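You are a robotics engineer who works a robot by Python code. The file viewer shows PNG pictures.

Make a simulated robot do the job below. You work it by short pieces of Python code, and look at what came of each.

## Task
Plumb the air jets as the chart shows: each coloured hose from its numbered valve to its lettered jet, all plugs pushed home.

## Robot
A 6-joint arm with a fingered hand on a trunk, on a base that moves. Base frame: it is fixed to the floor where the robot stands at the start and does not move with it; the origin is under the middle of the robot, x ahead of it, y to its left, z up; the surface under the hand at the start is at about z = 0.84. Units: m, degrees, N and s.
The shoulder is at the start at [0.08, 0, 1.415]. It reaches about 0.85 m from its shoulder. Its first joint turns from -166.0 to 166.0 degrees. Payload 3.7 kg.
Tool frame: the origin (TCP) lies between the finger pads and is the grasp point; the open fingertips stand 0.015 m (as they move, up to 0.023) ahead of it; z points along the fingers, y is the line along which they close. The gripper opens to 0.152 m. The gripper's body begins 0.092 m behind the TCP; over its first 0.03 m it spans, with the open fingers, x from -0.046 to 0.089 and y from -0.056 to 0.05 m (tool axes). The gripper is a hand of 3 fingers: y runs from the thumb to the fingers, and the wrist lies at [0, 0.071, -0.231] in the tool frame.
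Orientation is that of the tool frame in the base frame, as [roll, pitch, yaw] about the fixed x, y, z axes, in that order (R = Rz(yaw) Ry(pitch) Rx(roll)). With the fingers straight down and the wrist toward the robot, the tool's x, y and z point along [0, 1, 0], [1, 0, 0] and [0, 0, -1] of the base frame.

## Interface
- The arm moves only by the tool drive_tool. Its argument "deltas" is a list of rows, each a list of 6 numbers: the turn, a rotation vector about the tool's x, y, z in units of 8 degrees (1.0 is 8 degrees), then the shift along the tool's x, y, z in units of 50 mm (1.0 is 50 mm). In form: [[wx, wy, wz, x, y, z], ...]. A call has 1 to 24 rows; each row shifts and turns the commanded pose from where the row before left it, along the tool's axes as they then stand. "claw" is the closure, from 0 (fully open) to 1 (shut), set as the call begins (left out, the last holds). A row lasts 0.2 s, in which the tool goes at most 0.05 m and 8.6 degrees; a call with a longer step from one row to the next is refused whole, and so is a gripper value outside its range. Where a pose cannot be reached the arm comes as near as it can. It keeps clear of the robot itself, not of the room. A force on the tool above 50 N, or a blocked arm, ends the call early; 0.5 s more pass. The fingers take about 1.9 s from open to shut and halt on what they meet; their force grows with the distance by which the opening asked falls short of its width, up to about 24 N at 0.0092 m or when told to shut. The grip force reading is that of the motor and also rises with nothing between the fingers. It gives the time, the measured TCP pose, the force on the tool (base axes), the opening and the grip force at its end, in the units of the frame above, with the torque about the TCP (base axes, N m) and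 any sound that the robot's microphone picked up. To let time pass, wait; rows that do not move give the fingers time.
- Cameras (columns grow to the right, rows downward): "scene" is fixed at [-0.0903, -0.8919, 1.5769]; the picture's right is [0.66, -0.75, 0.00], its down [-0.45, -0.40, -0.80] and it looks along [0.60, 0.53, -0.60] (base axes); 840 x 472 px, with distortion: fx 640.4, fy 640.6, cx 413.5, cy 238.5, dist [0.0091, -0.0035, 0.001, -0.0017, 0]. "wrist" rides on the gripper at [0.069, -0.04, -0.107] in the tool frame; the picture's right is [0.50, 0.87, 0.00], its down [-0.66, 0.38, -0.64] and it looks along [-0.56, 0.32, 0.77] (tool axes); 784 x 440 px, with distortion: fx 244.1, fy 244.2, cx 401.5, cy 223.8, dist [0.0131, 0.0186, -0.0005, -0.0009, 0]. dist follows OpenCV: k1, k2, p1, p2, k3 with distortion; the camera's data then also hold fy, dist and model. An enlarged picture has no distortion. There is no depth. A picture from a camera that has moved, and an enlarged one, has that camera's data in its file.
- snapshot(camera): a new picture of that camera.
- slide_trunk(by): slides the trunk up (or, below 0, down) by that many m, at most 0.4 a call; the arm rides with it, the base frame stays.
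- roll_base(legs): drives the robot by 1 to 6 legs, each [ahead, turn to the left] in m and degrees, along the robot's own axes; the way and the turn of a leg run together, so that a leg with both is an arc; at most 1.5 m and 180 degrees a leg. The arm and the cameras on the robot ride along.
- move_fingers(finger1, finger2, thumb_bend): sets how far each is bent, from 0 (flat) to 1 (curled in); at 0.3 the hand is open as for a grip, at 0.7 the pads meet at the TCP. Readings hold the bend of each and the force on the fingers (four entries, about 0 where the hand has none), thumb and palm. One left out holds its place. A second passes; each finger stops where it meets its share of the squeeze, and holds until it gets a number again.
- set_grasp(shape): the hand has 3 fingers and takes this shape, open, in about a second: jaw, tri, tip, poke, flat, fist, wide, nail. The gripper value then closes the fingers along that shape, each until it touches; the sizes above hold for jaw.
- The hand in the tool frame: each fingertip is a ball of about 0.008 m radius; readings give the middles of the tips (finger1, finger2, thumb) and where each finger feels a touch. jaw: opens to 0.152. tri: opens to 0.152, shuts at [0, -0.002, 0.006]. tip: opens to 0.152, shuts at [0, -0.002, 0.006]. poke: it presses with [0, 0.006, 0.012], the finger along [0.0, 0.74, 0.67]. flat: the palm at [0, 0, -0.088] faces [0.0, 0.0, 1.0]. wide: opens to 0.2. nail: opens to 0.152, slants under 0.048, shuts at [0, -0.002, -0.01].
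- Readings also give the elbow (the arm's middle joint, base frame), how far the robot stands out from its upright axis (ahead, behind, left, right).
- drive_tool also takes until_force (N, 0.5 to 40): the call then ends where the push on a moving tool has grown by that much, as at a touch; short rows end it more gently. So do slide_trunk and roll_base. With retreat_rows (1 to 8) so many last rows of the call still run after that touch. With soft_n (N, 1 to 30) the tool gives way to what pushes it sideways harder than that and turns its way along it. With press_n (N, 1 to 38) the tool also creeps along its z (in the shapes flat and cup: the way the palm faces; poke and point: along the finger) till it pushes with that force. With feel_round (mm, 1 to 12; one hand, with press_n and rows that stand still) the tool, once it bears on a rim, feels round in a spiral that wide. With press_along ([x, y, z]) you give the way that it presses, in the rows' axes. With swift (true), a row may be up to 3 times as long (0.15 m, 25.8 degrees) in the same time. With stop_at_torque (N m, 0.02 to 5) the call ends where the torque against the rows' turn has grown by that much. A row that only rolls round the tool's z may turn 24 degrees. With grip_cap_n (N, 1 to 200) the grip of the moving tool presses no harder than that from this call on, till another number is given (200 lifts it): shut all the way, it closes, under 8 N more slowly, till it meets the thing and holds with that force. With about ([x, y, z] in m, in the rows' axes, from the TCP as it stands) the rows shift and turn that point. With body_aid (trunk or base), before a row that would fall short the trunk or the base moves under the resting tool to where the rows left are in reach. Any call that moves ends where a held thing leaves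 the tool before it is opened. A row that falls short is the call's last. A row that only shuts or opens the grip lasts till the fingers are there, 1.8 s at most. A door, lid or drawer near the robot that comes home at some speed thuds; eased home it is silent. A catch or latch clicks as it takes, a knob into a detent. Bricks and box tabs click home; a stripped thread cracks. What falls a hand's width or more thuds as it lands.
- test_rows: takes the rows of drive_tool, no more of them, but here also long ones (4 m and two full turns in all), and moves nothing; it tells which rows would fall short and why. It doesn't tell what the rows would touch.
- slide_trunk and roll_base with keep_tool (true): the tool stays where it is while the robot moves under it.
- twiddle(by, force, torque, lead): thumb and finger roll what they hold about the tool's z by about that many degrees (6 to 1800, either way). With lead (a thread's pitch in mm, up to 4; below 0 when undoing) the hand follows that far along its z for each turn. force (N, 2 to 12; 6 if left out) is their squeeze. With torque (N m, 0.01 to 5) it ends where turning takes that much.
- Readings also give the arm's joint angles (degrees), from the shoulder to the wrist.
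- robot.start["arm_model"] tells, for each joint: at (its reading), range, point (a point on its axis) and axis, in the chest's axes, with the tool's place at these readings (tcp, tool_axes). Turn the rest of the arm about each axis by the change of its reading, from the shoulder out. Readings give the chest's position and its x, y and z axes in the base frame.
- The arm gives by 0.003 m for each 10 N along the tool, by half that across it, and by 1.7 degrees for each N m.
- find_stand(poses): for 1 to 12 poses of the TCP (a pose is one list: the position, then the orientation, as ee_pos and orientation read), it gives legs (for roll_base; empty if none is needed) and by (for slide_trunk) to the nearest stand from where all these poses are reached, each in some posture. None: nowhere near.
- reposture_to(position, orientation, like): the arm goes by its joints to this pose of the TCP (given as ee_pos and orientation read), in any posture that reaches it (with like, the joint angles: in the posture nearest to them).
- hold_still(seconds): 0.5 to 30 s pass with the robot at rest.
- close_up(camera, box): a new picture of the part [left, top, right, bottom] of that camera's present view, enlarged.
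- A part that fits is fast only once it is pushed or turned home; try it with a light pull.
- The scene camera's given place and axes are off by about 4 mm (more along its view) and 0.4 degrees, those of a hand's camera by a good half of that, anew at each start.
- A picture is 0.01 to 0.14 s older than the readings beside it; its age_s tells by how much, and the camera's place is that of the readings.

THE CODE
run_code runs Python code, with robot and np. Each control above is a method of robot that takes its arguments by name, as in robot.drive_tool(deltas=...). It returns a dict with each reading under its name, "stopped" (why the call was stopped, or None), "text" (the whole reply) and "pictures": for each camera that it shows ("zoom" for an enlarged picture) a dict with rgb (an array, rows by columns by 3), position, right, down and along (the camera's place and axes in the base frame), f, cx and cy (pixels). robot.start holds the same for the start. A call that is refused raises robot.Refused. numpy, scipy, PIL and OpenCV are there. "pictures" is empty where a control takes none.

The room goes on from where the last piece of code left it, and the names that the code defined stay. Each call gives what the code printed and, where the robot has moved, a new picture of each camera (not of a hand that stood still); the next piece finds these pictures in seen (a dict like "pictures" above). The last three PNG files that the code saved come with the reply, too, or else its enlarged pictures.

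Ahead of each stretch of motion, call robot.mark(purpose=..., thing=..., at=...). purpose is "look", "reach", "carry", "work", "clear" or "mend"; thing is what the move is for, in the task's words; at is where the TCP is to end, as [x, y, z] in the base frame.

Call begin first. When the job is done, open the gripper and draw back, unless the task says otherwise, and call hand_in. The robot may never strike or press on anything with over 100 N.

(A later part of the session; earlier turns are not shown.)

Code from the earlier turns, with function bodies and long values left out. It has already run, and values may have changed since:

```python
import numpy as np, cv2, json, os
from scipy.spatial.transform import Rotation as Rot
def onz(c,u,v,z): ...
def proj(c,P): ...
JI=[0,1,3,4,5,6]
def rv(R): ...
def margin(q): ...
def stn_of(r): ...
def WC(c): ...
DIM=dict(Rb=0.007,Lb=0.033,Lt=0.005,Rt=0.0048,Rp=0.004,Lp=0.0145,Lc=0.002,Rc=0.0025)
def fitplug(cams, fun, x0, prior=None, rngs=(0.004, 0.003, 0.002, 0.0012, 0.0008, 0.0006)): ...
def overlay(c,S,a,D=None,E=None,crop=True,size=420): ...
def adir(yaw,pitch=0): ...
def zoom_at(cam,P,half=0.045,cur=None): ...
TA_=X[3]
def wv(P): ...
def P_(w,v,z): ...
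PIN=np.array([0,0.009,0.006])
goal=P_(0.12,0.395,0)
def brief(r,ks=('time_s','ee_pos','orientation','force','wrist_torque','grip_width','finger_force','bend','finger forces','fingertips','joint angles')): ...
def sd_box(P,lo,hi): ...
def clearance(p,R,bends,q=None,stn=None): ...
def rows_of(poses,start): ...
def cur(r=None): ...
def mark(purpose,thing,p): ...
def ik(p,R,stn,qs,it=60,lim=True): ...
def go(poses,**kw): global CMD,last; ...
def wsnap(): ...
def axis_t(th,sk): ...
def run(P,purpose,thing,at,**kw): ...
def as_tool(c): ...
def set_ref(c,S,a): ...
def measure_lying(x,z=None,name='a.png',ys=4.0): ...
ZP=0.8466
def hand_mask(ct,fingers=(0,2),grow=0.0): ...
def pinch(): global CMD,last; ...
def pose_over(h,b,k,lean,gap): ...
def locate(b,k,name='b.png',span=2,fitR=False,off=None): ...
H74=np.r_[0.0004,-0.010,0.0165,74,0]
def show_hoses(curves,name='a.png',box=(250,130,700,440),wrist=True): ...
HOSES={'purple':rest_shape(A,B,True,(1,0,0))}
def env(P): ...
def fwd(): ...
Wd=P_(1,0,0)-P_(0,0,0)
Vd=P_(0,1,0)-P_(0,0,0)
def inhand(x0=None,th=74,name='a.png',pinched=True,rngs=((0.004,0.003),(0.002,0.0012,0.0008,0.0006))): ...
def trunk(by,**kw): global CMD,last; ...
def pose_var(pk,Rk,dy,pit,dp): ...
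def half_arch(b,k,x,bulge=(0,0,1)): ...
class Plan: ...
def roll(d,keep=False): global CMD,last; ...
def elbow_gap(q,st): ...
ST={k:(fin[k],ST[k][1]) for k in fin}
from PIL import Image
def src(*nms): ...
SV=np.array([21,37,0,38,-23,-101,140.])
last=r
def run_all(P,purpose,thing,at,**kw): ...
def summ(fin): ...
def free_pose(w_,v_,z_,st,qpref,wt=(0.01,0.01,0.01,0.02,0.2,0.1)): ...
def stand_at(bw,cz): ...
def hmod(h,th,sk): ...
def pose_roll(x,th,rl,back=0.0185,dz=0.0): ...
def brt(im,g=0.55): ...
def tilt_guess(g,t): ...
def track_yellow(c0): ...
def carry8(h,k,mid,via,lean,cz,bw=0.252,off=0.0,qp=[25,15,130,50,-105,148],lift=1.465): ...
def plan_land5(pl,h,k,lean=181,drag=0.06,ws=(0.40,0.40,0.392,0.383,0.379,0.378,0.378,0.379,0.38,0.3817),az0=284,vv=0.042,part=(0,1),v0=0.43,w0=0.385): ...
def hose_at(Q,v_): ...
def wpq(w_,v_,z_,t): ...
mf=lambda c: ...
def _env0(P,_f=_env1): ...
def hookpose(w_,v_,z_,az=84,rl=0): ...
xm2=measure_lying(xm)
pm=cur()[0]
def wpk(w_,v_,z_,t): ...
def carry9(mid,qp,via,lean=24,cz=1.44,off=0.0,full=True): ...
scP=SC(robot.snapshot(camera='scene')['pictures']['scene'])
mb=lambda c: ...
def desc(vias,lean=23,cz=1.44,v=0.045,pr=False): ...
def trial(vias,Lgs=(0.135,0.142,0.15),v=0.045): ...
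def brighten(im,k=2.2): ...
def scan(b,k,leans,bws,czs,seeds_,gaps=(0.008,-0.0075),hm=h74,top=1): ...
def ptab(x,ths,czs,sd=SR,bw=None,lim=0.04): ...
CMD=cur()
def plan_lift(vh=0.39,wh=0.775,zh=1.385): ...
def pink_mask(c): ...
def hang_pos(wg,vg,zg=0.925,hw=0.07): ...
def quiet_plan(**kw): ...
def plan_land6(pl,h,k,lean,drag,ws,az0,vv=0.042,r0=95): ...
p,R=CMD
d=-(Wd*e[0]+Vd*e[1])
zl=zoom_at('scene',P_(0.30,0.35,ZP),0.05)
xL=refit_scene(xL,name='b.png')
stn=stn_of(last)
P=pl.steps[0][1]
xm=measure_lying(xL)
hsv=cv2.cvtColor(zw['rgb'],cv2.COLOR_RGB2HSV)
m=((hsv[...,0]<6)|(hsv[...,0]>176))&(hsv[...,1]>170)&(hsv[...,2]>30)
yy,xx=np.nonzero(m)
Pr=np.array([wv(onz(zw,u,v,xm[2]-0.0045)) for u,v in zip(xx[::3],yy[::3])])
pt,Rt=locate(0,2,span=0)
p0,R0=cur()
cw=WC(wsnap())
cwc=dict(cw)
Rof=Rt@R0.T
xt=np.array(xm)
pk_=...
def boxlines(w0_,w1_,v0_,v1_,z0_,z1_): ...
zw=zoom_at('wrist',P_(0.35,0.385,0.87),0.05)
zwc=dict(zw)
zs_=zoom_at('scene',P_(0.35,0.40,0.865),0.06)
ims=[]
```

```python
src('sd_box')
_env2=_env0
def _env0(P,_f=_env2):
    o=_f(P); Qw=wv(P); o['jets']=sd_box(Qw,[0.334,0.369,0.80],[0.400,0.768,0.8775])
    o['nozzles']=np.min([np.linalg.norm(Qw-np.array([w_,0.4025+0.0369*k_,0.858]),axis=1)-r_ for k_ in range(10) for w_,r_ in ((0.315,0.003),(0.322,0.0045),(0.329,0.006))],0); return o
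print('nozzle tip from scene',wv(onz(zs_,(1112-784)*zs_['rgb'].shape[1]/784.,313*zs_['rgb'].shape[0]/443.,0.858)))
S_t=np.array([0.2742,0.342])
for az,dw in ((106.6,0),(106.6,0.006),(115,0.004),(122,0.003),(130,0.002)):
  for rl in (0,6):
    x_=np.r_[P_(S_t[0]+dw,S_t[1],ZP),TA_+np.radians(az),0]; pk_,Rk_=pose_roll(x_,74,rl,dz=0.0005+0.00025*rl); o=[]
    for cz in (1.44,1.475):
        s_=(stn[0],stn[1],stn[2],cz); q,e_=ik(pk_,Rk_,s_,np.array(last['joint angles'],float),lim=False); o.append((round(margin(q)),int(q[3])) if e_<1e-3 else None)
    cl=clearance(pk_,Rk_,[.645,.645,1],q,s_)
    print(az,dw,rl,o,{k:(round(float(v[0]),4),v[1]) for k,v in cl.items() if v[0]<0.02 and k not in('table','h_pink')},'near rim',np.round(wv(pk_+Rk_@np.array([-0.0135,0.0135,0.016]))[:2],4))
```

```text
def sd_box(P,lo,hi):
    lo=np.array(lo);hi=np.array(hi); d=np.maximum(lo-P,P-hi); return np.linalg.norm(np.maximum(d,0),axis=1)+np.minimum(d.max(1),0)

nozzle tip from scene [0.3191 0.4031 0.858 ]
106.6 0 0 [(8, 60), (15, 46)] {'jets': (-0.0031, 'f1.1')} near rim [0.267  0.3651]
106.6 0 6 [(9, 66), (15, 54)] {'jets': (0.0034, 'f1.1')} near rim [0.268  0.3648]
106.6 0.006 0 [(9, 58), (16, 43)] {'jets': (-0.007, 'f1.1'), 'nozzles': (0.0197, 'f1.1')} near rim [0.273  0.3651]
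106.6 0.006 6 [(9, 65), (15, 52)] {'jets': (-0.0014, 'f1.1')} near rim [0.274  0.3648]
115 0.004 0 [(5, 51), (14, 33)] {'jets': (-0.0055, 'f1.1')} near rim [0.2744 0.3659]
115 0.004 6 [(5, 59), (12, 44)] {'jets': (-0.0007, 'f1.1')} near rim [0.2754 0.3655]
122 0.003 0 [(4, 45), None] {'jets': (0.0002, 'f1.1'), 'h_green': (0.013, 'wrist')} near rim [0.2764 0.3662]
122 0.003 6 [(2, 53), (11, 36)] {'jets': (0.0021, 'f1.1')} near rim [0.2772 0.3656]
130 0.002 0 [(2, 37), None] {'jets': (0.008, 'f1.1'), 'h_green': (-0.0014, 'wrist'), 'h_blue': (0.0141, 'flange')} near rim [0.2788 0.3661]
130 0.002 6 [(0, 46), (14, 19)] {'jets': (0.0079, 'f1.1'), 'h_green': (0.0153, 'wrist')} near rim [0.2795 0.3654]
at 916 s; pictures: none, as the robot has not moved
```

```python
zw=zoom_at('wrist',xm[:3],0.04); zw['mask']=hand_mask(as_tool(zw)); zwc=dict(zw); zwc['position']=pt+Rof@(zw['position']-p0)
for k_ in ('right','down','along'): zwc[k_]=Rof@zw[k_]
xx=np.array(xt); xx[2]=0.849; f=lambda y:(y[:3],adir(y[3],y[4]),DIM); zl2=dict(zl); zl2.pop('mask',None)
for rngs in ((0.004,0.003),(0.002,0.0012,0.0008,0.0006)):
    for c_ in (zwc,zl2): set_ref(c_,*f(xx)[:2])
    xx,info=fitplug([zwc,zl2],f,xx,rngs=rngs)
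print(wv(xx[:3]),np.degrees(xx[3]-TA_),np.degrees(xx[4]),info['n'],info['med'])
Image.fromarray(np.hstack([overlay(c_,*f(xx),E=e_,size=443) for c_,e_ in zip((zwc,zl2),info['E'])])).save('a.png')
for rl,dz,b in ((3,0.008,0.64),(5,0.008,0.64),(3,0.003,0.672),(1,0.003,0.672),(1,0.003,0.69)):
    x_=np.r_[xx[:2],ZP,xx[3],0]; pk_,Rk_=pose_roll(x_,74,rl,dz=dz); cl=clearance(pk_,Rk_,[b,b,1]); print(rl,dz,b,{k:(round(float(v[0]),4),v[1]) for k,v in cl.items() if v[0]<0.02 and k!='h_pink'})
```

```text
[0.2732 0.3422 0.8503] 106.2887281864869 0.07792666212012138 [96, 76] 0.10674691444460141
3 0.008 0.64 {'table': (0.0082, 'f2.tip'), 'jets': (0.0043, 'f1.1')}
5 0.008 0.64 {'table': (0.0076, 'f2.tip'), 'jets': (0.0056, 'f1.1')}
3 0.003 0.672 {'table': (0.006, 'f2.tip'), 'jets': (0.0064, 'f1.1')}
1 0.003 0.672 {'table': (0.0063, 'f2.tip'), 'jets': (0.0047, 'f1.1')}
1 0.003 0.69 {'table': (0.0084, 'f2.tip'), 'jets': (0.0061, 'f1.1')}
at 916 s; pictures: a.png
```

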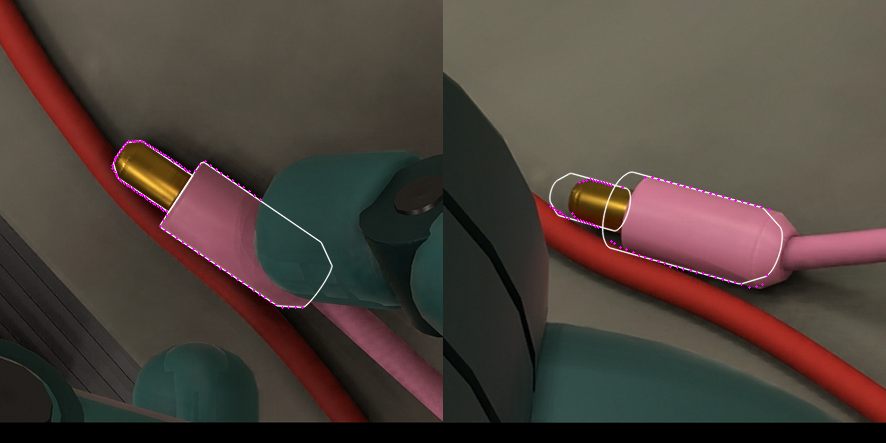

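```python
x_=np.r_[P_(0.2755,0.344,0.8485),xm[3],0]; pk_,Rk_=pose_roll(x_,74,3,back=0.018,dz=0.0); p,R=CMD; pm=cur()[0]
goal=pk_+[0,0,0.009]+(p-pm)*np.array([1,1,0]); d=goal-p
mark('reach','pink hose loose plug',pk_)
go([(p+d*np.array([s,s,sz]),Rk_) for s,sz in ((0.6,0.3),(1,0.6),(1,0.85),(1,1))],until_force=2.5)
xm2=measure_lying(np.r_[xm[:2],0.849,xm[3],0],z=0.849); p,R=cur(); rel=R.T@(xm2[:3]-adir(xm2[3])*0.018-p)-PIN; print('plug rel. to pinch (tool) mm',np.round(rel*1000,1),'along %.1f out %.1f'%(rel@axis_t(74,0)*1000,rel@np.array([0,0.276,0.961])*1000))
```

```text
Traceback (most recent call last):
  File "code475", line 1, in <module>
    x_=np.r_[P_(0.2755,0.344,0.8485),xm[3],0]; pk_,Rk_=pose_roll(x_,74,3,back=0.018,dz=0.0); p,R=CMD; pm=cur()[0]
                                                                                                         ~~~^^
  File "code20", line 73, in cur
    r=r or last; return np.array(r['ee_pos']),Rof(r)
                                              ~~~^^^
TypeError: 'numpy.ndarray' object is not callable
at 916 s; pictures: none, as the robot has not moved
```

```python
ROFF=Rof
def Rof(r): return Rot.from_euler('xyz',r['orientation'],degrees=True).as_matrix()
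import types,dis
G_=globals(); used={}
def gl(code):
    s={i.argval for i in dis.get_instructions(code) if i.opname=='LOAD_GLOBAL'}
    for c_ in code.co_consts:
        if isinstance(c_,types.CodeType): s|=gl(c_)
    return s
fs=[(n,o) for n,o in list(G_.items()) if isinstance(o,types.FunctionType) and o.__globals__ is G_]+[('Plan.'+n,o) for n,o in vars(Plan).items() if isinstance(o,types.FunctionType)]
for n,o in fs:
    for g_ in gl(o.__code__): used.setdefault(g_,[]).append(n)
mine='J c f W P Q d m q z e g h hp res obs sols pairs mf mb ms mw ds dw im hk Rh tgt scan trial desc ptab RED f1 key buf t0 s_ x_ a_ b_ zs zw zl ct cw S N xx yy Pr hsv o u v a b sc i G Wg Vg p R pl qa qb dr w0 c0 c1 xm xg xL hh r brighten hose_at wpq wpk hookpose side lat offxy vias mid via fin tx info ims l px col lean gap cz az rl dz bw st_ cl ph T_ Qm Qb Qp A_ B_ Lg wo ch S1 a1 Sx ax hov pre_ goal rel pm'.split()
print({k:used[k][:6] for k in mine if k in used})
print(np.round(cur()[1]@CMD[1].T,3))
```

```text
{'J': ['trial'], 'c': ['plan_lift'], 'g': ['tipvar'], 'h': ['trial', 'carry5', 'carry6', 'quiet_plan'], 'desc': ['trial'], 'p': ['lay_sim', 'tipvar'], 'R': ['lay_sim', 'tipvar', 'wpk'], 'pl': ['wpq'], 'qa': ['wpq'], 'qb': ['wpq'], 'hh': ['carry9', 'desc'], 'offxy': ['wpk']}
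[[ 1.    -0.002 -0.001]
 [ 0.002  1.     0.002]
 [ 0.001 -0.002  1.   ]]
at 916 s; pictures: none, as the robot has not moved
```

```python
x_=np.r_[P_(0.2755,0.344,0.8485),xm[3],0]; pk_,Rk_=pose_roll(x_,74,3,back=0.018,dz=0.0); p,R=CMD; pm=cur()[0]
goal=pk_+[0,0,0.009]+(p-pm)*np.array([1,1,0]); d=goal-p; print(np.round(wv(d)*1000,1))
mark('reach','pink hose loose plug',pk_)
go([(p+d*np.array([s,s,sz]),Rk_) for s,sz in ((0.6,0.3),(1,0.6),(1,0.85),(1,1))],until_force=2.5)
xm2=measure_lying(np.r_[xm[:2],0.849,xm[3],0],z=0.849); p,R=cur(); rel=R.T@(xm2[:3]-adir(xm2[3])*0.018-p)-PIN; print('plug rel. to pinch (tool) mm',np.round(rel*1000,1),'along %.1f out %.1f'%(rel@axis_t(74,0)*1000,rel@np.array([0,0.276,0.961])*1000))
```

```text
[  0.1  -2.9 -14.6]
  err mm [ 4.6  0.5 -0.3] deg [-0.15 -0.17 -0.13]
stopped: None | time_s 917.8 | ee_pos [0.3152, -0.3208, 0.8674] | force [0.3, -0.3, 0.7] | wrist_torque [0.02, -0.05, 0.02] | bend [0.64, 0.64, 1.0] | finger forces [0.1, 0.1, 0.0, 0.0, 0.0, 0.1] | joint angles [9.4, 18.7, 0.0, 66.1, 51.7, -107.6, 66.9] | chest position [-0.1231, -0.4169, 1.4409]
   extra: {"joints allow a turn about the tool's z of": [100.0, -10.0]}
plug [0.2762 0.3448 0.8489] yaw 106.3 shift mm [ 0.  -0.7 -0.1] [102] 0.105
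plug rel. to pinch (tool) mm [-3.3  5.9  8.8] along -3.3 out 10.1
at 918 s; pictures: scene, wrist, a.png
```

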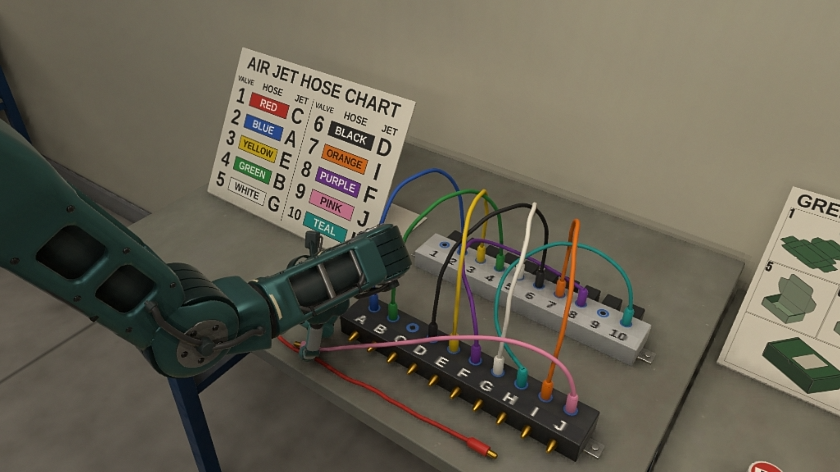

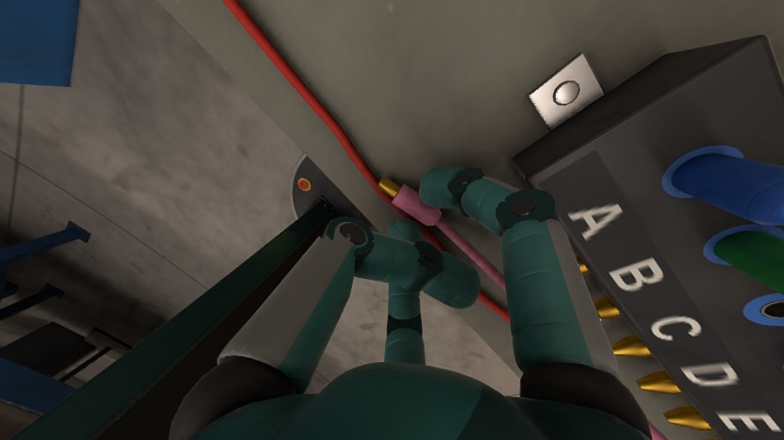

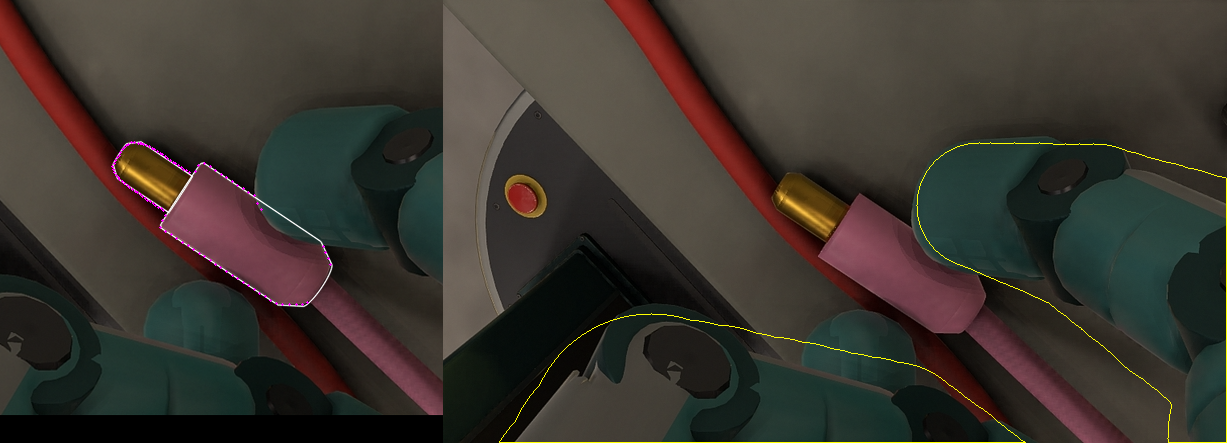

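```python
p,R=CMD; d=R[:,0]*(-0.0042)-adir(xm2[3])*0.0025; d[2]=-0.003
go([(p+d*np.array([0.7,0.7,0.3]),R),(p+d,R)],until_force=2.5)
r=robot.move_fingers(finger1=0.668,finger2=0.668); last=r; brief(r,('time_s','ee_pos','force','bend','finger forces','fingertips'))
xm3=measure_lying(xm2,z=0.848); p,R=cur(); rel=R.T@(xm3[:3]-adir(xm3[3])*0.018-p)-PIN; print('plug rel. to pinch (tool) mm',np.round(rel*1000,1),'along %.1f out %.1f'%(rel@axis_t(74,0)*1000,rel@np.array([0,0.276,0.961])*1000))
```

```text
err mm [ 3.8  0.4 -0.1] deg [-0.02 -0.22 -0.03]
stopped: None | time_s 918.6 | ee_pos [0.3115, -0.3248, 0.8646] | force [-0.1, -0.6, 0.1] | wrist_torque [0.02, 0.01, 0.01] | bend [0.64, 0.64, 1.0] | finger forces [0.0, 0.1, 0.1, 0.0, 0.1, 0.0] | joint angles [10.0, 18.0, 0.0, 66.6, 51.5, -108.0, 66.2] | chest position [-0.1235, -0.4171, 1.4409]
   extra: {"joints allow a turn about the tool's z of": [100.0, -10.0]}
stopped: None | time_s 919.5 | ee_pos [0.3116, -0.3248, 0.8646] | force [0.3, 0.9, 0.1] | bend [0.66, 0.66, 1.0] | finger forces [0.2, 0.1, 0.0, 0.1, 0.0, 0.0] | fingertips [[0.0138, 0.0075, 0.0066], [-0.0146, 0.0076, 0.0061], [-0.0001, 0.0299, -0.0408]]
   extra: {'mean force': [0.06, 0.19, 0.0]}
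plug [0.2757 0.3457 0.8493] yaw 106.4 shift mm [-0.4 -1.   0.4] [92] 0.100
plug rel. to pinch (tool) mm [0.9 3.6 6.4] along -1.7 out 7.1
at 920 s; pictures: scene, wrist, a.png
```

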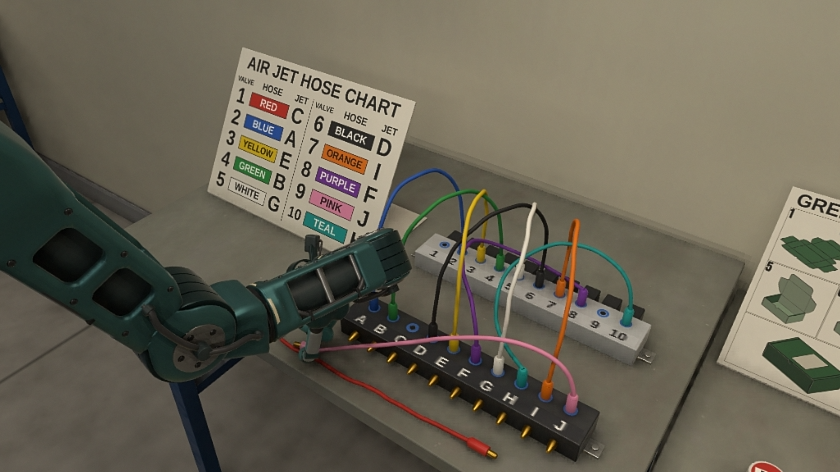

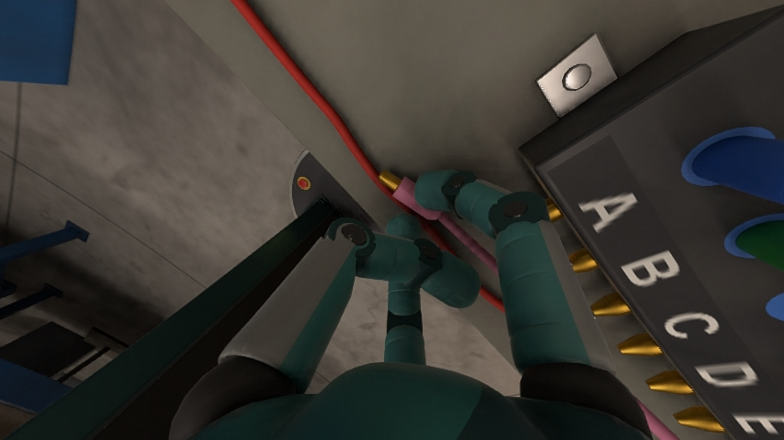

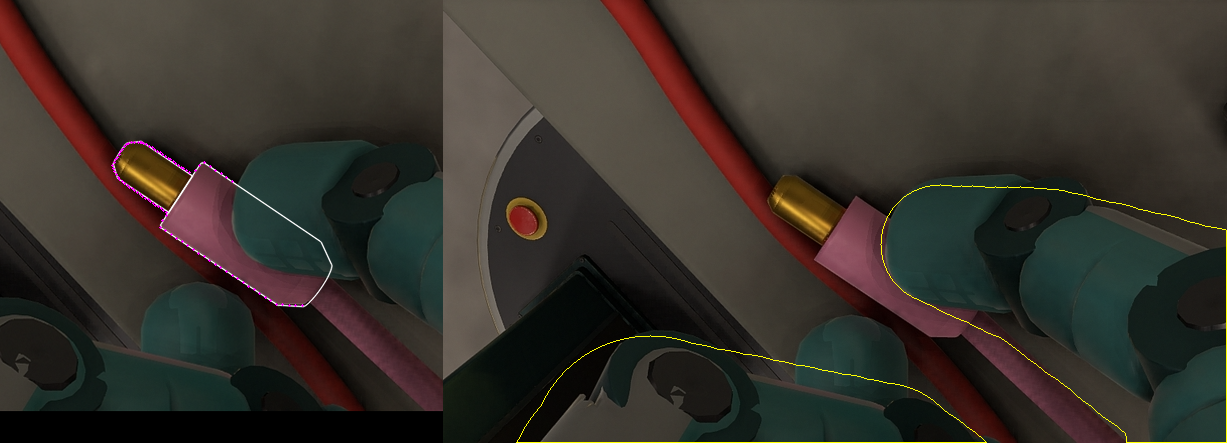

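```python
p,R=CMD
r=go([(p+[0,0,-0.001*(i+1)],R) for i in range(7)],until_force=2.2); CMD=cur()
print(last.get('touch'))
xm4=measure_lying(xm3,z=0.8485,name='b.png'); p,R=cur(); rel=R.T@(xm4[:3]-adir(xm4[3])*0.018-p)-PIN; print('plug rel. to pinch (tool) mm',np.round(rel*1000,1),'along %.1f out %.1f'%(rel@axis_t(74,0)*1000,rel@np.array([0,0.276,0.961])*1000))
pinch()
h=inhand(H74)
```

```text
err mm [ 2.4 -0.5  4. ] deg [-0.05 -0.13 -0.13]
stopped: stopped in row 4: the force on the tool changed by as much as was asked; the commanded pose now lies on the row's line, as far along as the tool got | time_s 920.9 | ee_pos [0.3101, -0.3257, 0.8617] | force [0.0, -0.4, 0.4] | wrist_torque [-0.01, 0.01, 0.02] | bend [0.66, 0.66, 1.0] | finger forces [0.2, 0.0, 0.0, 0.0, 0.0, 0.0] | joint angles [10.1, 18.2, 0.0, 65.7, 51.2, -107.6, 65.7] | chest position [-0.1235, -0.4171, 1.4409]
   extra: {"joints allow a turn about the tool's z of": [100.0, -10.0], 'stopped in row 4': "the force on the tool changed by as much as was asked; the commanded pose now lies on the row's line, as far along as the tool got"}
None
plug [0.2753 0.3448 0.8487] yaw 99.7 shift mm [-0.4  0.8 -0.6] [91] 0.135
plug rel. to pinch (tool) mm [0.6 1.7 4.5] along -0.4 out 4.8
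stopped: None | time_s 921.9 | ee_pos [0.3101, -0.3257, 0.8617] | force [-0.4, 0.8, 0.6] | bend [0.69, 0.69, 1.0] | finger forces [10.3, 9.8, 0.0, 0.0, 0.0, 0.0] | fingertips [[0.0094, 0.0058, 0.0057], [-0.0101, 0.0063, 0.0053], [-0.0005, 0.0297, -0.0421]]
   extra: {'mean force': [-0.1, -0.05, 0.4], 'touch': [[0.006, 0.007, 0.0091], [-0.0065, 0.0068, 0.0088], None]}
in hand: shoulder [ 0.0026 -0.0083  0.0137] theta 78.4 skew 6.1 pinch back 0.0186 x 0.0006 out 0.0040 [85] med 0.093 tipmid -0.0003
at 922 s; pictures: scene, wrist, b.png, a.png
```

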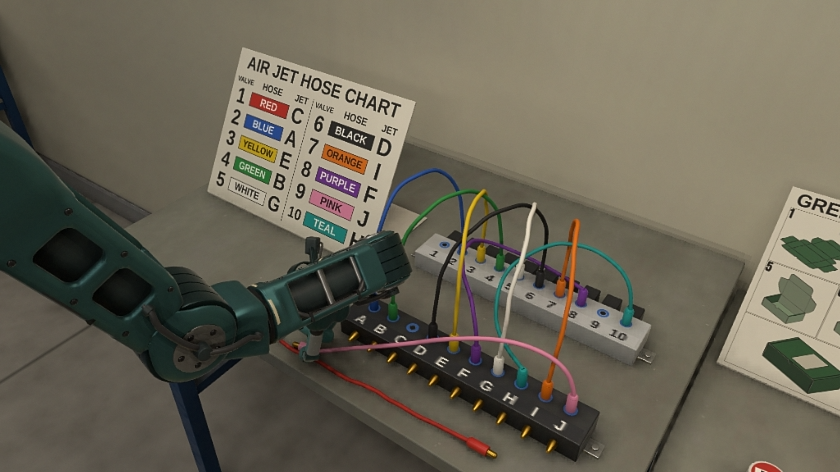

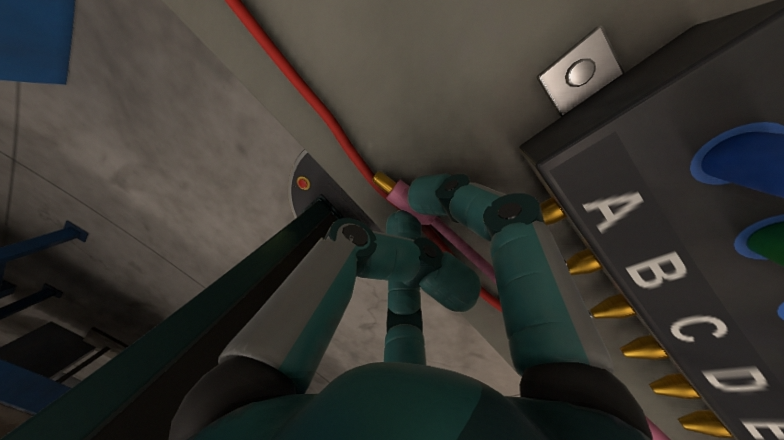

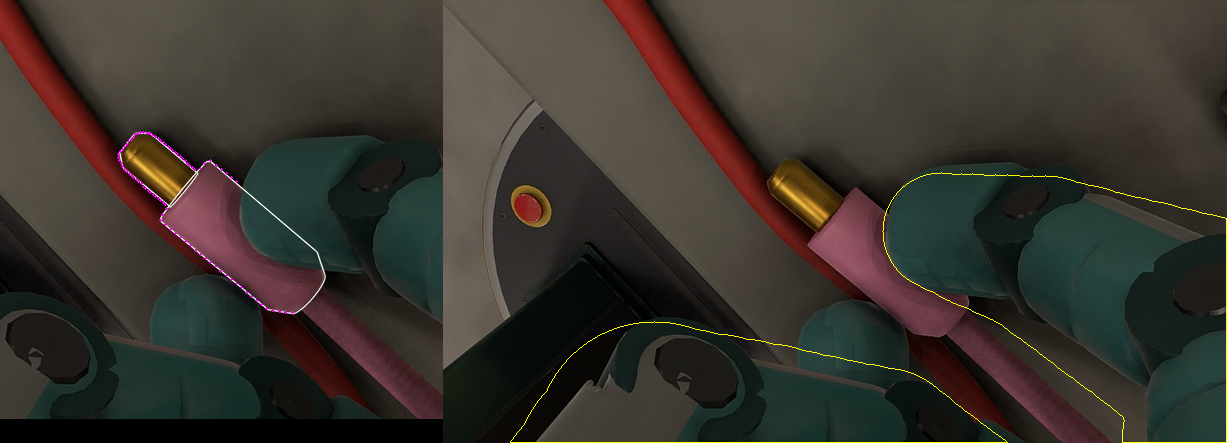

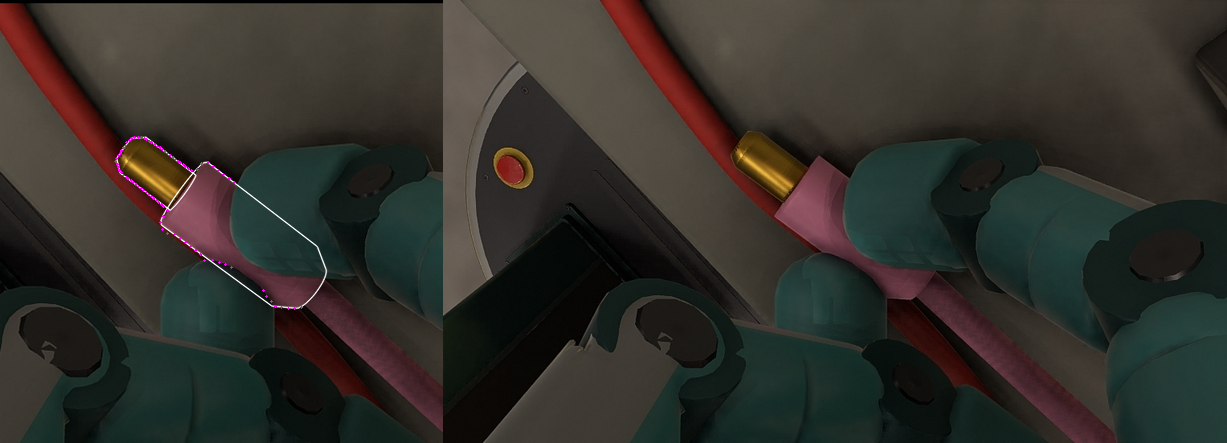

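```python
stn=stn_of(last)
tgt=pose_over(hmod(h,72,0),1,8,12,0.008)[0]
mark('carry','pink hose plug to valve 9',tgt)
trunk(1.469-stn[3]); stn=stn_of(last)
h=inhand(np.r_[h[:3],75,3])
```

```text
stopped: None | time_s 922.9 | ee_pos [0.3105, -0.3259, 0.8902] | force [-0.1, 0.0, -0.2] | joint angles [10.1, 18.0, 0.0, 65.9, 51.2, -107.6, 65.7] | chest position [-0.1224, -0.4173, 1.4686]
   extra: {'touch': [[0.0048, 0.0072, 0.009], [-0.0061, 0.0087, 0.0094], None]}
in hand: shoulder [ 0.0019 -0.008   0.0151] theta 75.3 skew 3.8 pinch back 0.0188 x 0.0006 out 0.0045 [90] med 0.063 tipmid -0.0000
at 923 s; pictures: scene, wrist, a.png
```

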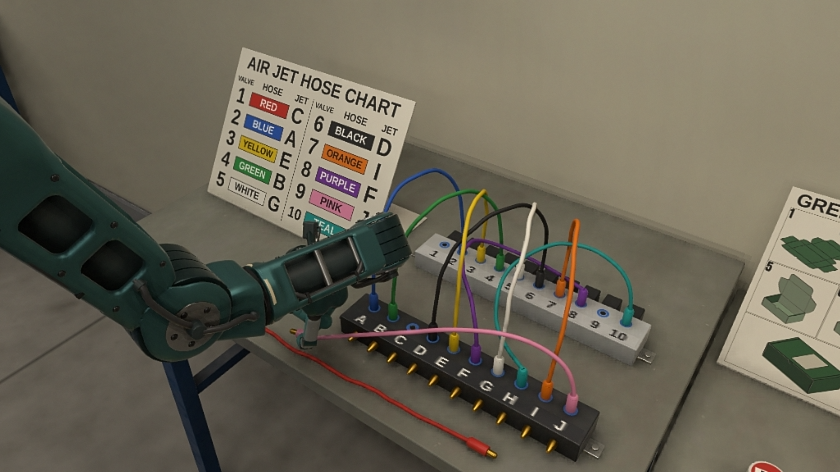

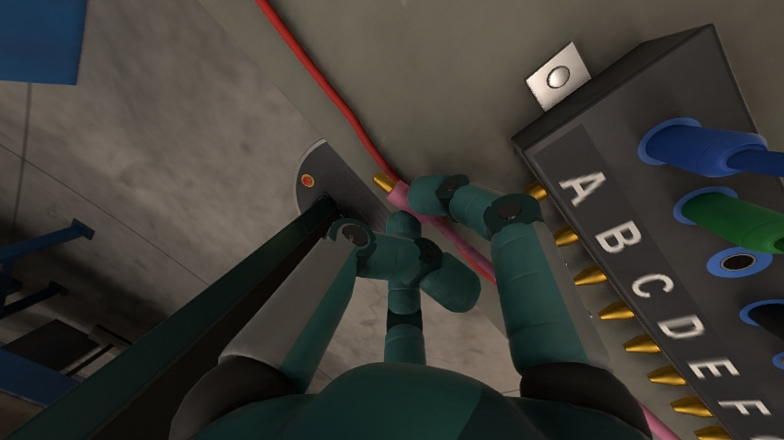

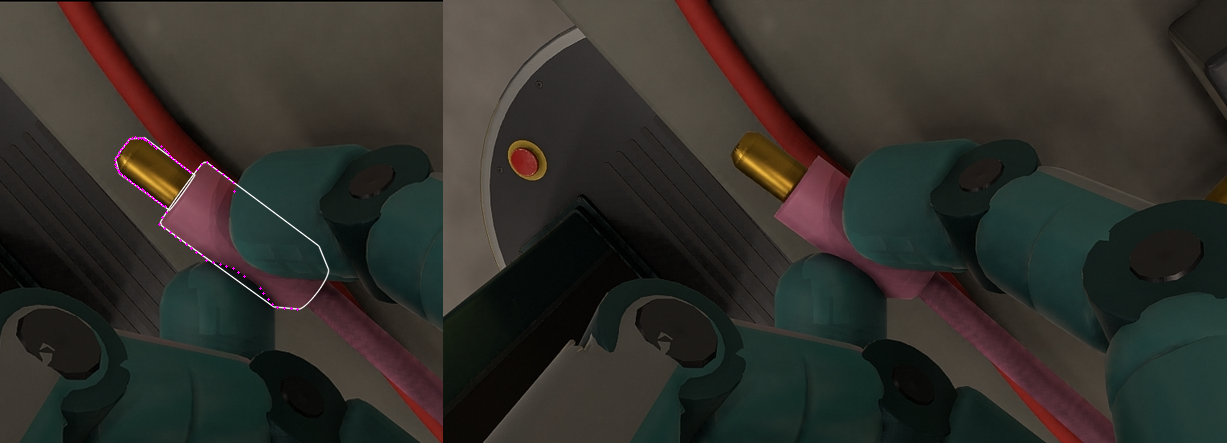

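```python
HOSES.pop('pink',None)
show_hoses([(HOSES[k_],(255,0,255)) for k_ in ('teal','orange','white','black','yellow')],wrist=False,box=(420,170,700,420))
for th_ in (71.5,):
  hh=hmod(h,th_,h[4])
  for lean in (8,11,14,18):
    for cz in (1.335,1.35,1.365,1.38):
        st_=stand_at(0.259,cz); o=[]; q=np.array(SV,float)
        for gap,b in ((0.008,0.69),(-0.007,0.69)):
            ph,Rh_=pose_over(hh,1,8,lean,gap); q,e_=ik(ph,Rh_,st_,q,it=30,lim=False); o.append((round(margin(q)),int(q[3])) if e_<1e-3 else None)
        if None in o: continue
        cl=clearance(ph,Rh_,[.69,.69,1],q,st_); print(lean,cz,o,{k:(round(float(v[0]),3),v[1]) for k,v in cl.items() if v[0]<0.018 and k not in('valves','h_purple','h_teal')})
```

```text
8 1.335 [(4, 40), (9, 33)] {'coils': (0.004, 'f3.0'), 'plug10': (0.011, 'f1.1'), 'plug8': (0.002, 'f2.1'), 'h_white': (0.015, 'upper')}
8 1.35 [(9, 33), (17, 22)] {'coils': (0.004, 'f3.0'), 'plug10': (0.011, 'f1.1'), 'plug8': (0.002, 'f2.1')}
11 1.335 [(3, 45), (7, 39)] {'coils': (0.004, 'f3.0'), 'plug10': (0.012, 'f1.1'), 'plug8': (0.001, 'f2.1'), 'h_black': (0.012, 'upper'), 'h_white': (0.004, 'upper'), 'h_green': (0.013, 'upper'), 'h_yellow': (0.01, 'upper')}
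11 1.35 [(7, 39), (12, 31)] {'coils': (0.004, 'f3.0'), 'plug10': (0.012, 'f1.1'), 'plug8': (0.001, 'f2.1')}
14 1.335 [(2, 49), (5, 44)] {'coils': (0.003, 'f3.0'), 'plug10': (0.014, 'f1.1'), 'plug8': (-0.0, 'f2.1'), 'h_black': (0.006, 'upper'), 'h_white': (-0.002, 'upper'), 'h_green': (-0.002, 'upper'), 'h_yellow': (-0.005, 'upper')}
14 1.35 [(5, 44), (10, 37)] {'coils': (0.003, 'f3.0'), 'plug10': (0.014, 'f1.1'), 'plug8': (-0.0, 'f2.1'), 'h_white': (0.015, 'upper'), 'h_yellow': (0.013, 'upper')}
14 1.365 [(10, 37), (16, 28)] {'coils': (0.003, 'f3.0'), 'plug10': (0.014, 'f1.1'), 'plug8': (-0.0, 'f2.1')}
18 1.335 [(0, 54), (4, 49)] {'coils': (0.002, 'f3.0'), 'plug10': (0.016, 'f1.tip'), 'plug8': (-0.002, 'f2.1'), 'h_black': (0.003, 'upper'), 'h_white': (-0.006, 'upper'), 'h_green': (-0.02, 'upper'), 'h_yellow': (-0.022, 'upper')}
18 1.35 [(4, 49), (8, 44)] {'coils': (0.002, 'f3.0'), 'plug10': (0.016, 'f1.tip'), 'plug8': (-0.002, 'f2.1'), 'h_black': (0.013, 'upper'), 'h_white': (0.006, 'upper'), 'h_green': (-0.003, 'upper'), 'h_yellow': (-0.007, 'upper')}
18 1.365 [(8, 44), (13, 37)] {'coils': (0.002, 'f3.0'), 'plug10': (0.016, 'f1.tip'), 'plug8': (-0.002, 'f2.1'), 'h_yellow': (0.013, 'upper')}
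18 1.38 [(13, 37), (19, 28)] {'coils': (0.002, 'f3.0'), 'plug10': (0.016, 'f1.tip'), 'plug8': (-0.002, 'f2.1')}
at 923 s; pictures: a.png
```

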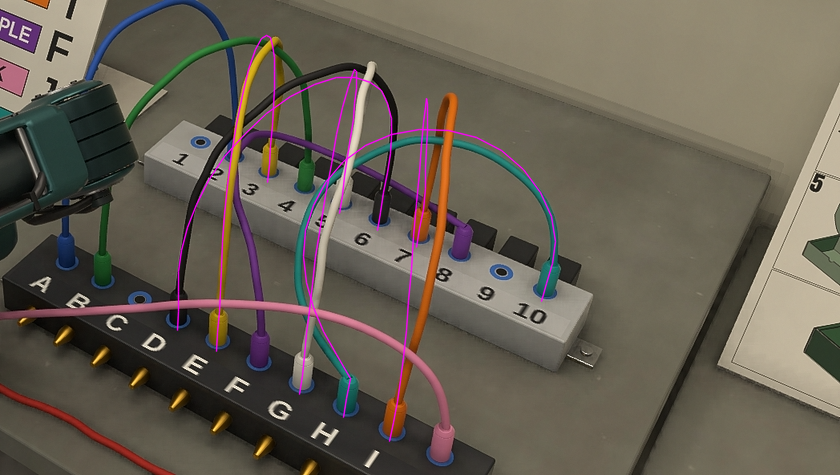

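```python
for k_,dv_ in (('orange',0.013),('white',0.009)):
    Q_=HOSES[k_].copy(); Q_[:,1]+=dv_*np.clip((Q_[:,2]-0.9075)/0.165,0,1); HOSES[k_]=Q_
hh=hmod(h,71.5,h[4]+1); CZ=1.353; LEAN=12
def part2(pl):
    up=pl.st[3]-CZ; ph,Rh_=pose_over(hh,1,8,LEAN,0.008)
    B=pose_var(ph,Rh_,0,-22,Wd*0.055+np.array([0,0,0.028])); M=pose_var(ph,Rh_,0,-7,Wd*0.022+np.array([0,0,0.006]))
    pl.way((B[0]+[0,0,up],B[1]),SV,zmin=1.03,cl=0.025,mgn=5).trunk(CZ); pl.arm([M,(ph,Rh_,0.5)],v=0.03,w=7); return pl
def carryP(mid,qp,via):
    pl=Plan([.69,.69,1]); p,R,q=free_pose(*mid,pl.st,qp); print(np.round(q[JI])); p0,R0=CMD; c_=wv(p0+R0@PIN); d=rv(R@R0.T)
    f=lambda w_,v_,z_,t,*k:(lambda R_:(P_(w_,v_,z_)-R_@PIN,R_)+k)(Rot.from_rotvec(d*t).as_matrix()@R0)
    pl.arm([f(*a) for a in via]+[(p,R,1.0)],v=0.045,w=8).roll(0.258); return part2(pl)
pl=carryP((0.265,0.725,1.15),[48,22,112,40,-102,135],[(0.268,0.385,0.935,0.2),(0.26,0.48,1.05,0.5),(0.262,0.61,1.125,0.8)])
print(pl.ok,'elbow %.3f'%min(elbow_gap(f_[3],f_[4]) for f_ in pl.fr))
x_=np.r_[P_(0.275,0.345,ZP+0.028),xm3[3],0]; Qp0=half_arch(0,9,x_)
STa={k_:ST[k_] for k_ in ('teal','orange','white')}; STa['pink']=(Qp0,(1,0))
fin=pl.sim(STa,'pink',1,h,Lg=0.145); print(summ(fin))
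```

```text
[  50.   29.  113.   40. -102.  135.]
rows 14 ikerr 0.0000 margin 6 (8, [37, 14, 123, 52, -109, 126]) max dq 10 end [50, 29, 113, 40, -102, 135] {}
ride {} 
rows 10 ikerr 0.0000 margin 2 (9, [29, 41, 62, -4, -113, 134]) max dq 7 end [29, 41, 62, -4, -113, 134] {}
ride {'h_black': (0.013, 'upper'), 'h_white': (0.011, 'upper'), 'h_green': (0.022, 'upper'), 'h_yellow': (0.016, 'upper')} 
rows 6 ikerr 0.0000 margin 2 (0, [29, 41, 59, -6, -113, 134]) max dq 6 end [27, 43, 38, -18, -107, 135] {'coils': (0.0166, 'f3.0', 5), 'plug10': (0.0172, 'f1.tip', 5), 'plug8': (0.0107, 'f2.tip', 5), 'h_teal': (0.0137, 'f1.1', 5), 'h_purple': (0.0113, 'f2.tip', 5), 'h_black': (0.015, 'upper', 0), 'h_white': (0.0128, 'upper', 0), 'h_green': (0.022, 'upper', 0), 'h_yellow': (0.0162, 'upper', 0)}
True elbow 0.209
  touches: {'teal/orange': (0.0, 14.1), 'pink/f1.1': (1.3, 1.8), 'teal/pink': (13.1, 15.4)} T 13.9 
{'teal': '0.595/1.018', 'orange': '0.554/1.013', 'white': '0.481/1.014', 'pink': '0.837/1.015'}
at 923 s; pictures: a.png
```

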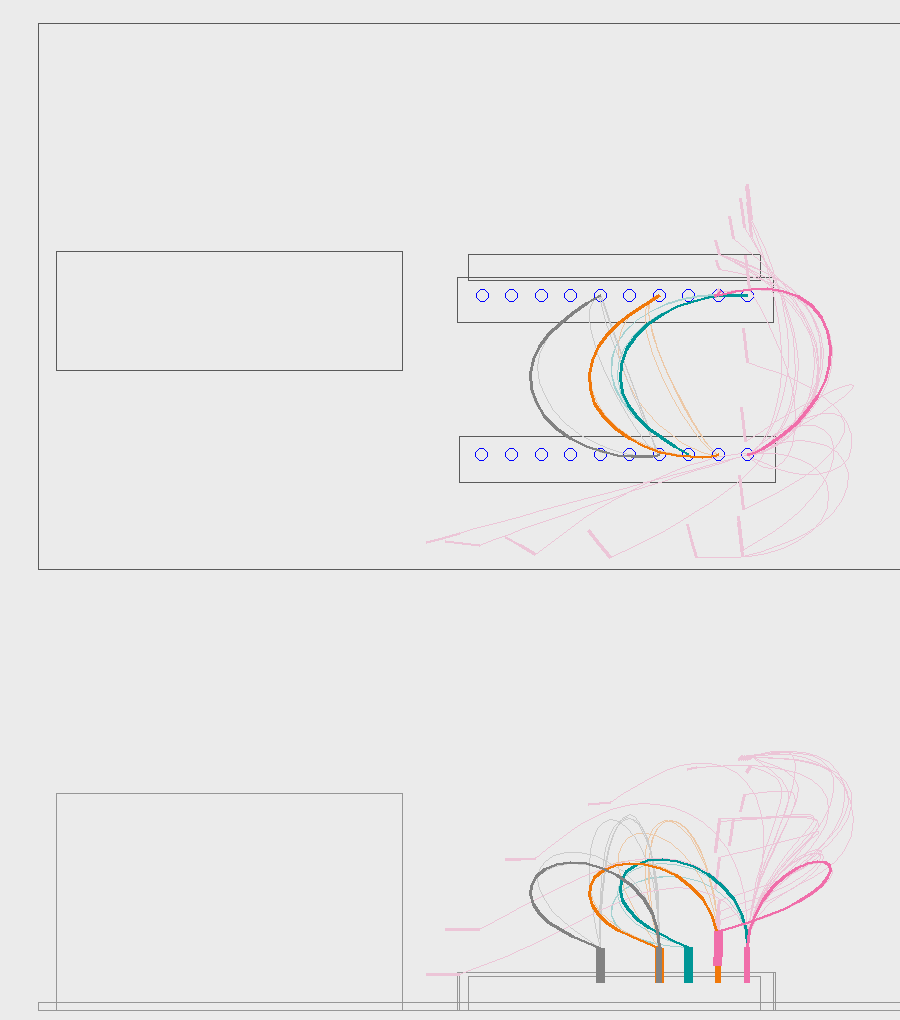

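```python
def part2(pl,pit=-24,dw=0.075,dz=0.018):
    up=pl.st[3]-CZ; ph,Rh_=pose_over(hh,1,8,LEAN,0.008)
    B=pose_var(ph,Rh_,0,pit,Wd*dw+np.array([0,0,dz])); M=pose_var(ph,Rh_,0,pit*0.36,Wd*dw*0.36+np.array([0,0,0.002]))
    pl.way((B[0]+[0,0,up],B[1]),SV,zmin=1.03,cl=0.025,mgn=5).trunk(CZ); pl.arm([M,(ph,Rh_,0.5)],v=0.03,w=7); return pl
print(wv(onz(scP,717,363,0.84)))
pl=carryP((0.268,0.70,1.15),[48,22,112,40,-102,135],[(0.268,0.385,0.935,0.2),(0.26,0.47,1.05,0.5),(0.262,0.59,1.125,0.8)])
print(pl.ok,'elbow %.3f'%min(elbow_gap(f_[3],f_[4]) for f_ in pl.fr))
fin=pl.sim(STa,'pink',1,h,Lg=0.145); print(summ(fin)); P=pl.steps[0][1]
print(robot.test_rows(deltas=rows_of(P,CMD))['text'][:100])
```

```text
[0.6209 0.87   0.84  ]
[  48.   26.  118.   40. -102.  135.]
rows 14 ikerr 0.0000 margin 7 (8, [35, 12, 125, 53, -108, 125]) max dq 10 end [48, 26, 118, 40, -102, 135] {}
ride {} 
rows 10 ikerr 0.0000 margin 5 (5, [35, 37, 83, 12, -110, 134]) max dq 8 end [29, 44, 55, -2, -108, 135] {}
ride {'h_black': (0.028, 'upper'), 'h_white': (0.025, 'upper')} 
rows 6 ikerr 0.0000 margin 7 (0, [28, 44, 53, -4, -108, 135]) max dq 4 end [27, 43, 38, -18, -107, 135] {'coils': (0.0166, 'f3.0', 5), 'plug10': (0.0172, 'f1.tip', 5), 'plug8': (0.0107, 'f2.tip', 5), 'h_teal': (0.0137, 'f1.1', 5), 'h_purple': (0.0113, 'f2.tip', 5), 'h_white': (0.0229, 'upper', 5), 'h_yellow': (0.0218, 'upper', 5)}
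True elbow 0.206
  touches: {'teal/orange': (0.0, 14.1), 'pink/f1.1': (1.4, 1.7), 'pink/f1.tip': (1.6, 2.4), 'teal/pink': (13.1, 15.4)} T 13.9 
{'teal': '0.595/1.018', 'orange': '0.554/1.013', 'white': '0.481/1.014', 'pink': '0.837/1.015'}
every row is in reach
fingertips at the last pose, as now bent (base frame): [[0.343, -0.677, 1.154]
at 923 s; pictures: scene, wrist, a.png
```

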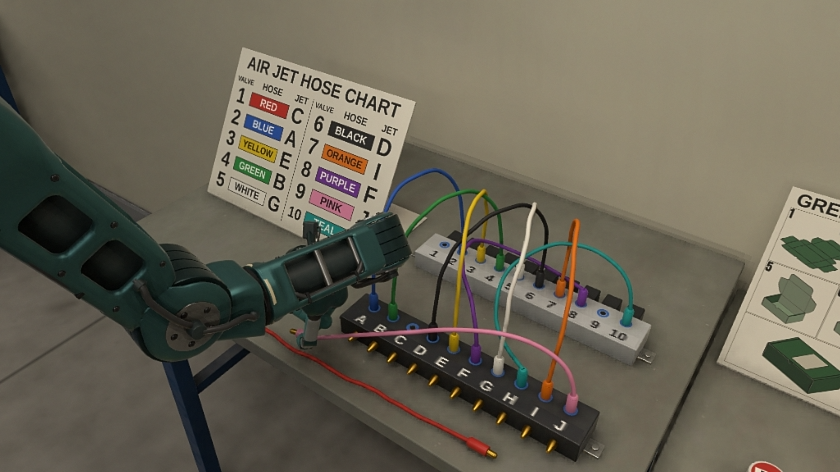

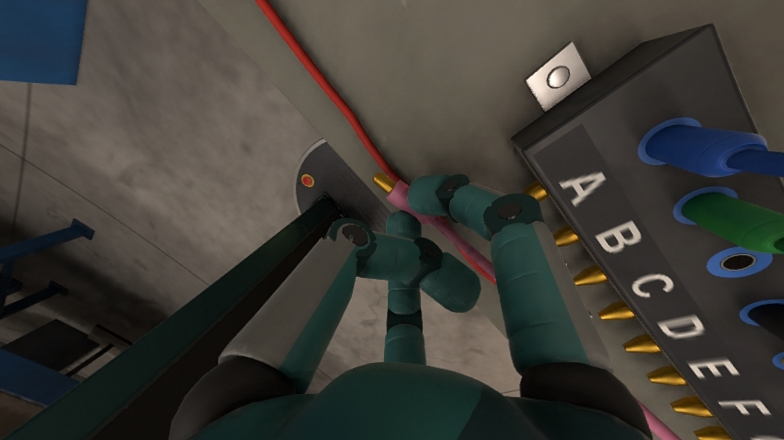

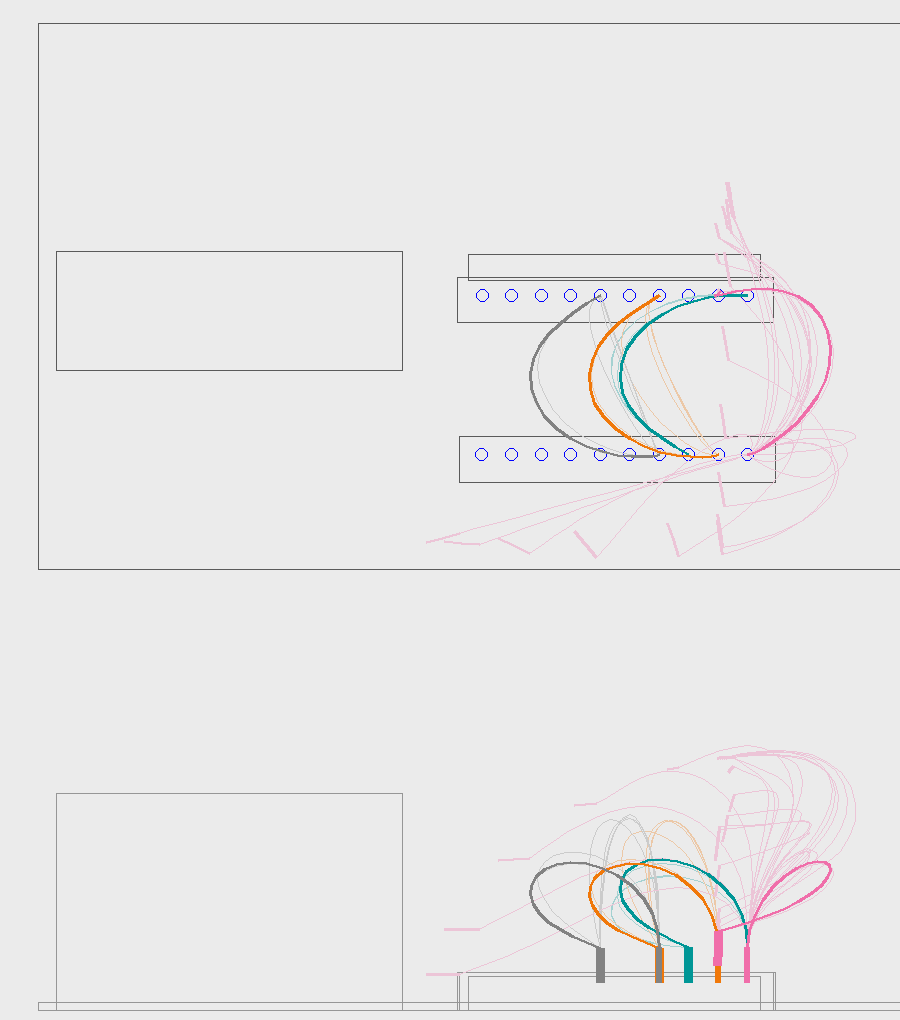

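```python
run(P,'carry','pink hose plug to valve 9',tgt)
stn=stn_of(last); w0=wv(np.array([stn[0],stn[1],0]))[0]
r=roll((0.258-w0)*0.988); stn=stn_of(last)
h=inhand(h)
```

```text
err mm [-0.9 -2.2 -1.1] deg [-0.01  0.01 -0.17]
stopped: None | time_s 926.3 | ee_pos [0.3442, -0.6669, 1.1564] | force [-0.3, 0.4, -0.2] | wrist_torque [0.0, 0.06, -0.01] | bend [0.69, 0.69, 1.0] | finger forces [10.3, 10.3, 0.0, 0.0, 0.0, 0.0] | joint angles [47.6, 25.9, 0.0, 117.2, 40.2, -102.0, 135.0] | chest position [-0.1227, -0.417, 1.4686]
   extra: {'touch': [[0.0065, 0.0068, 0.0097], [-0.0059, 0.0073, 0.0099], None], "joints allow a turn about the tool's z of": [40.0, -20.0]}
stopped: None | time_s 929.0 | ee_pos [0.7581, -0.6345, 1.1582] | force [-0.6, 0.4, -0.2] | finger forces [10.3, 10.2, 0.0, 0.0, 0.0, 0.0] | robot x, y, heading [0.2915, -0.3872, 4.6] | chest position [0.2879, -0.3869, 1.4686]
   extra: {'touch': [[0.0059, 0.0072, 0.0092], [-0.0059, 0.0079, 0.01], None]}
  base w,v [0.2466 0.4144] heading 4.4
in hand: shoulder [ 0.0013 -0.0079  0.0159] theta 73.4 skew 2.2 pinch back 0.0190 x 0.0006 out 0.0047 [91] med 0.076 tipmid -0.0000
at 929 s; pictures: scene, wrist, a.png
```

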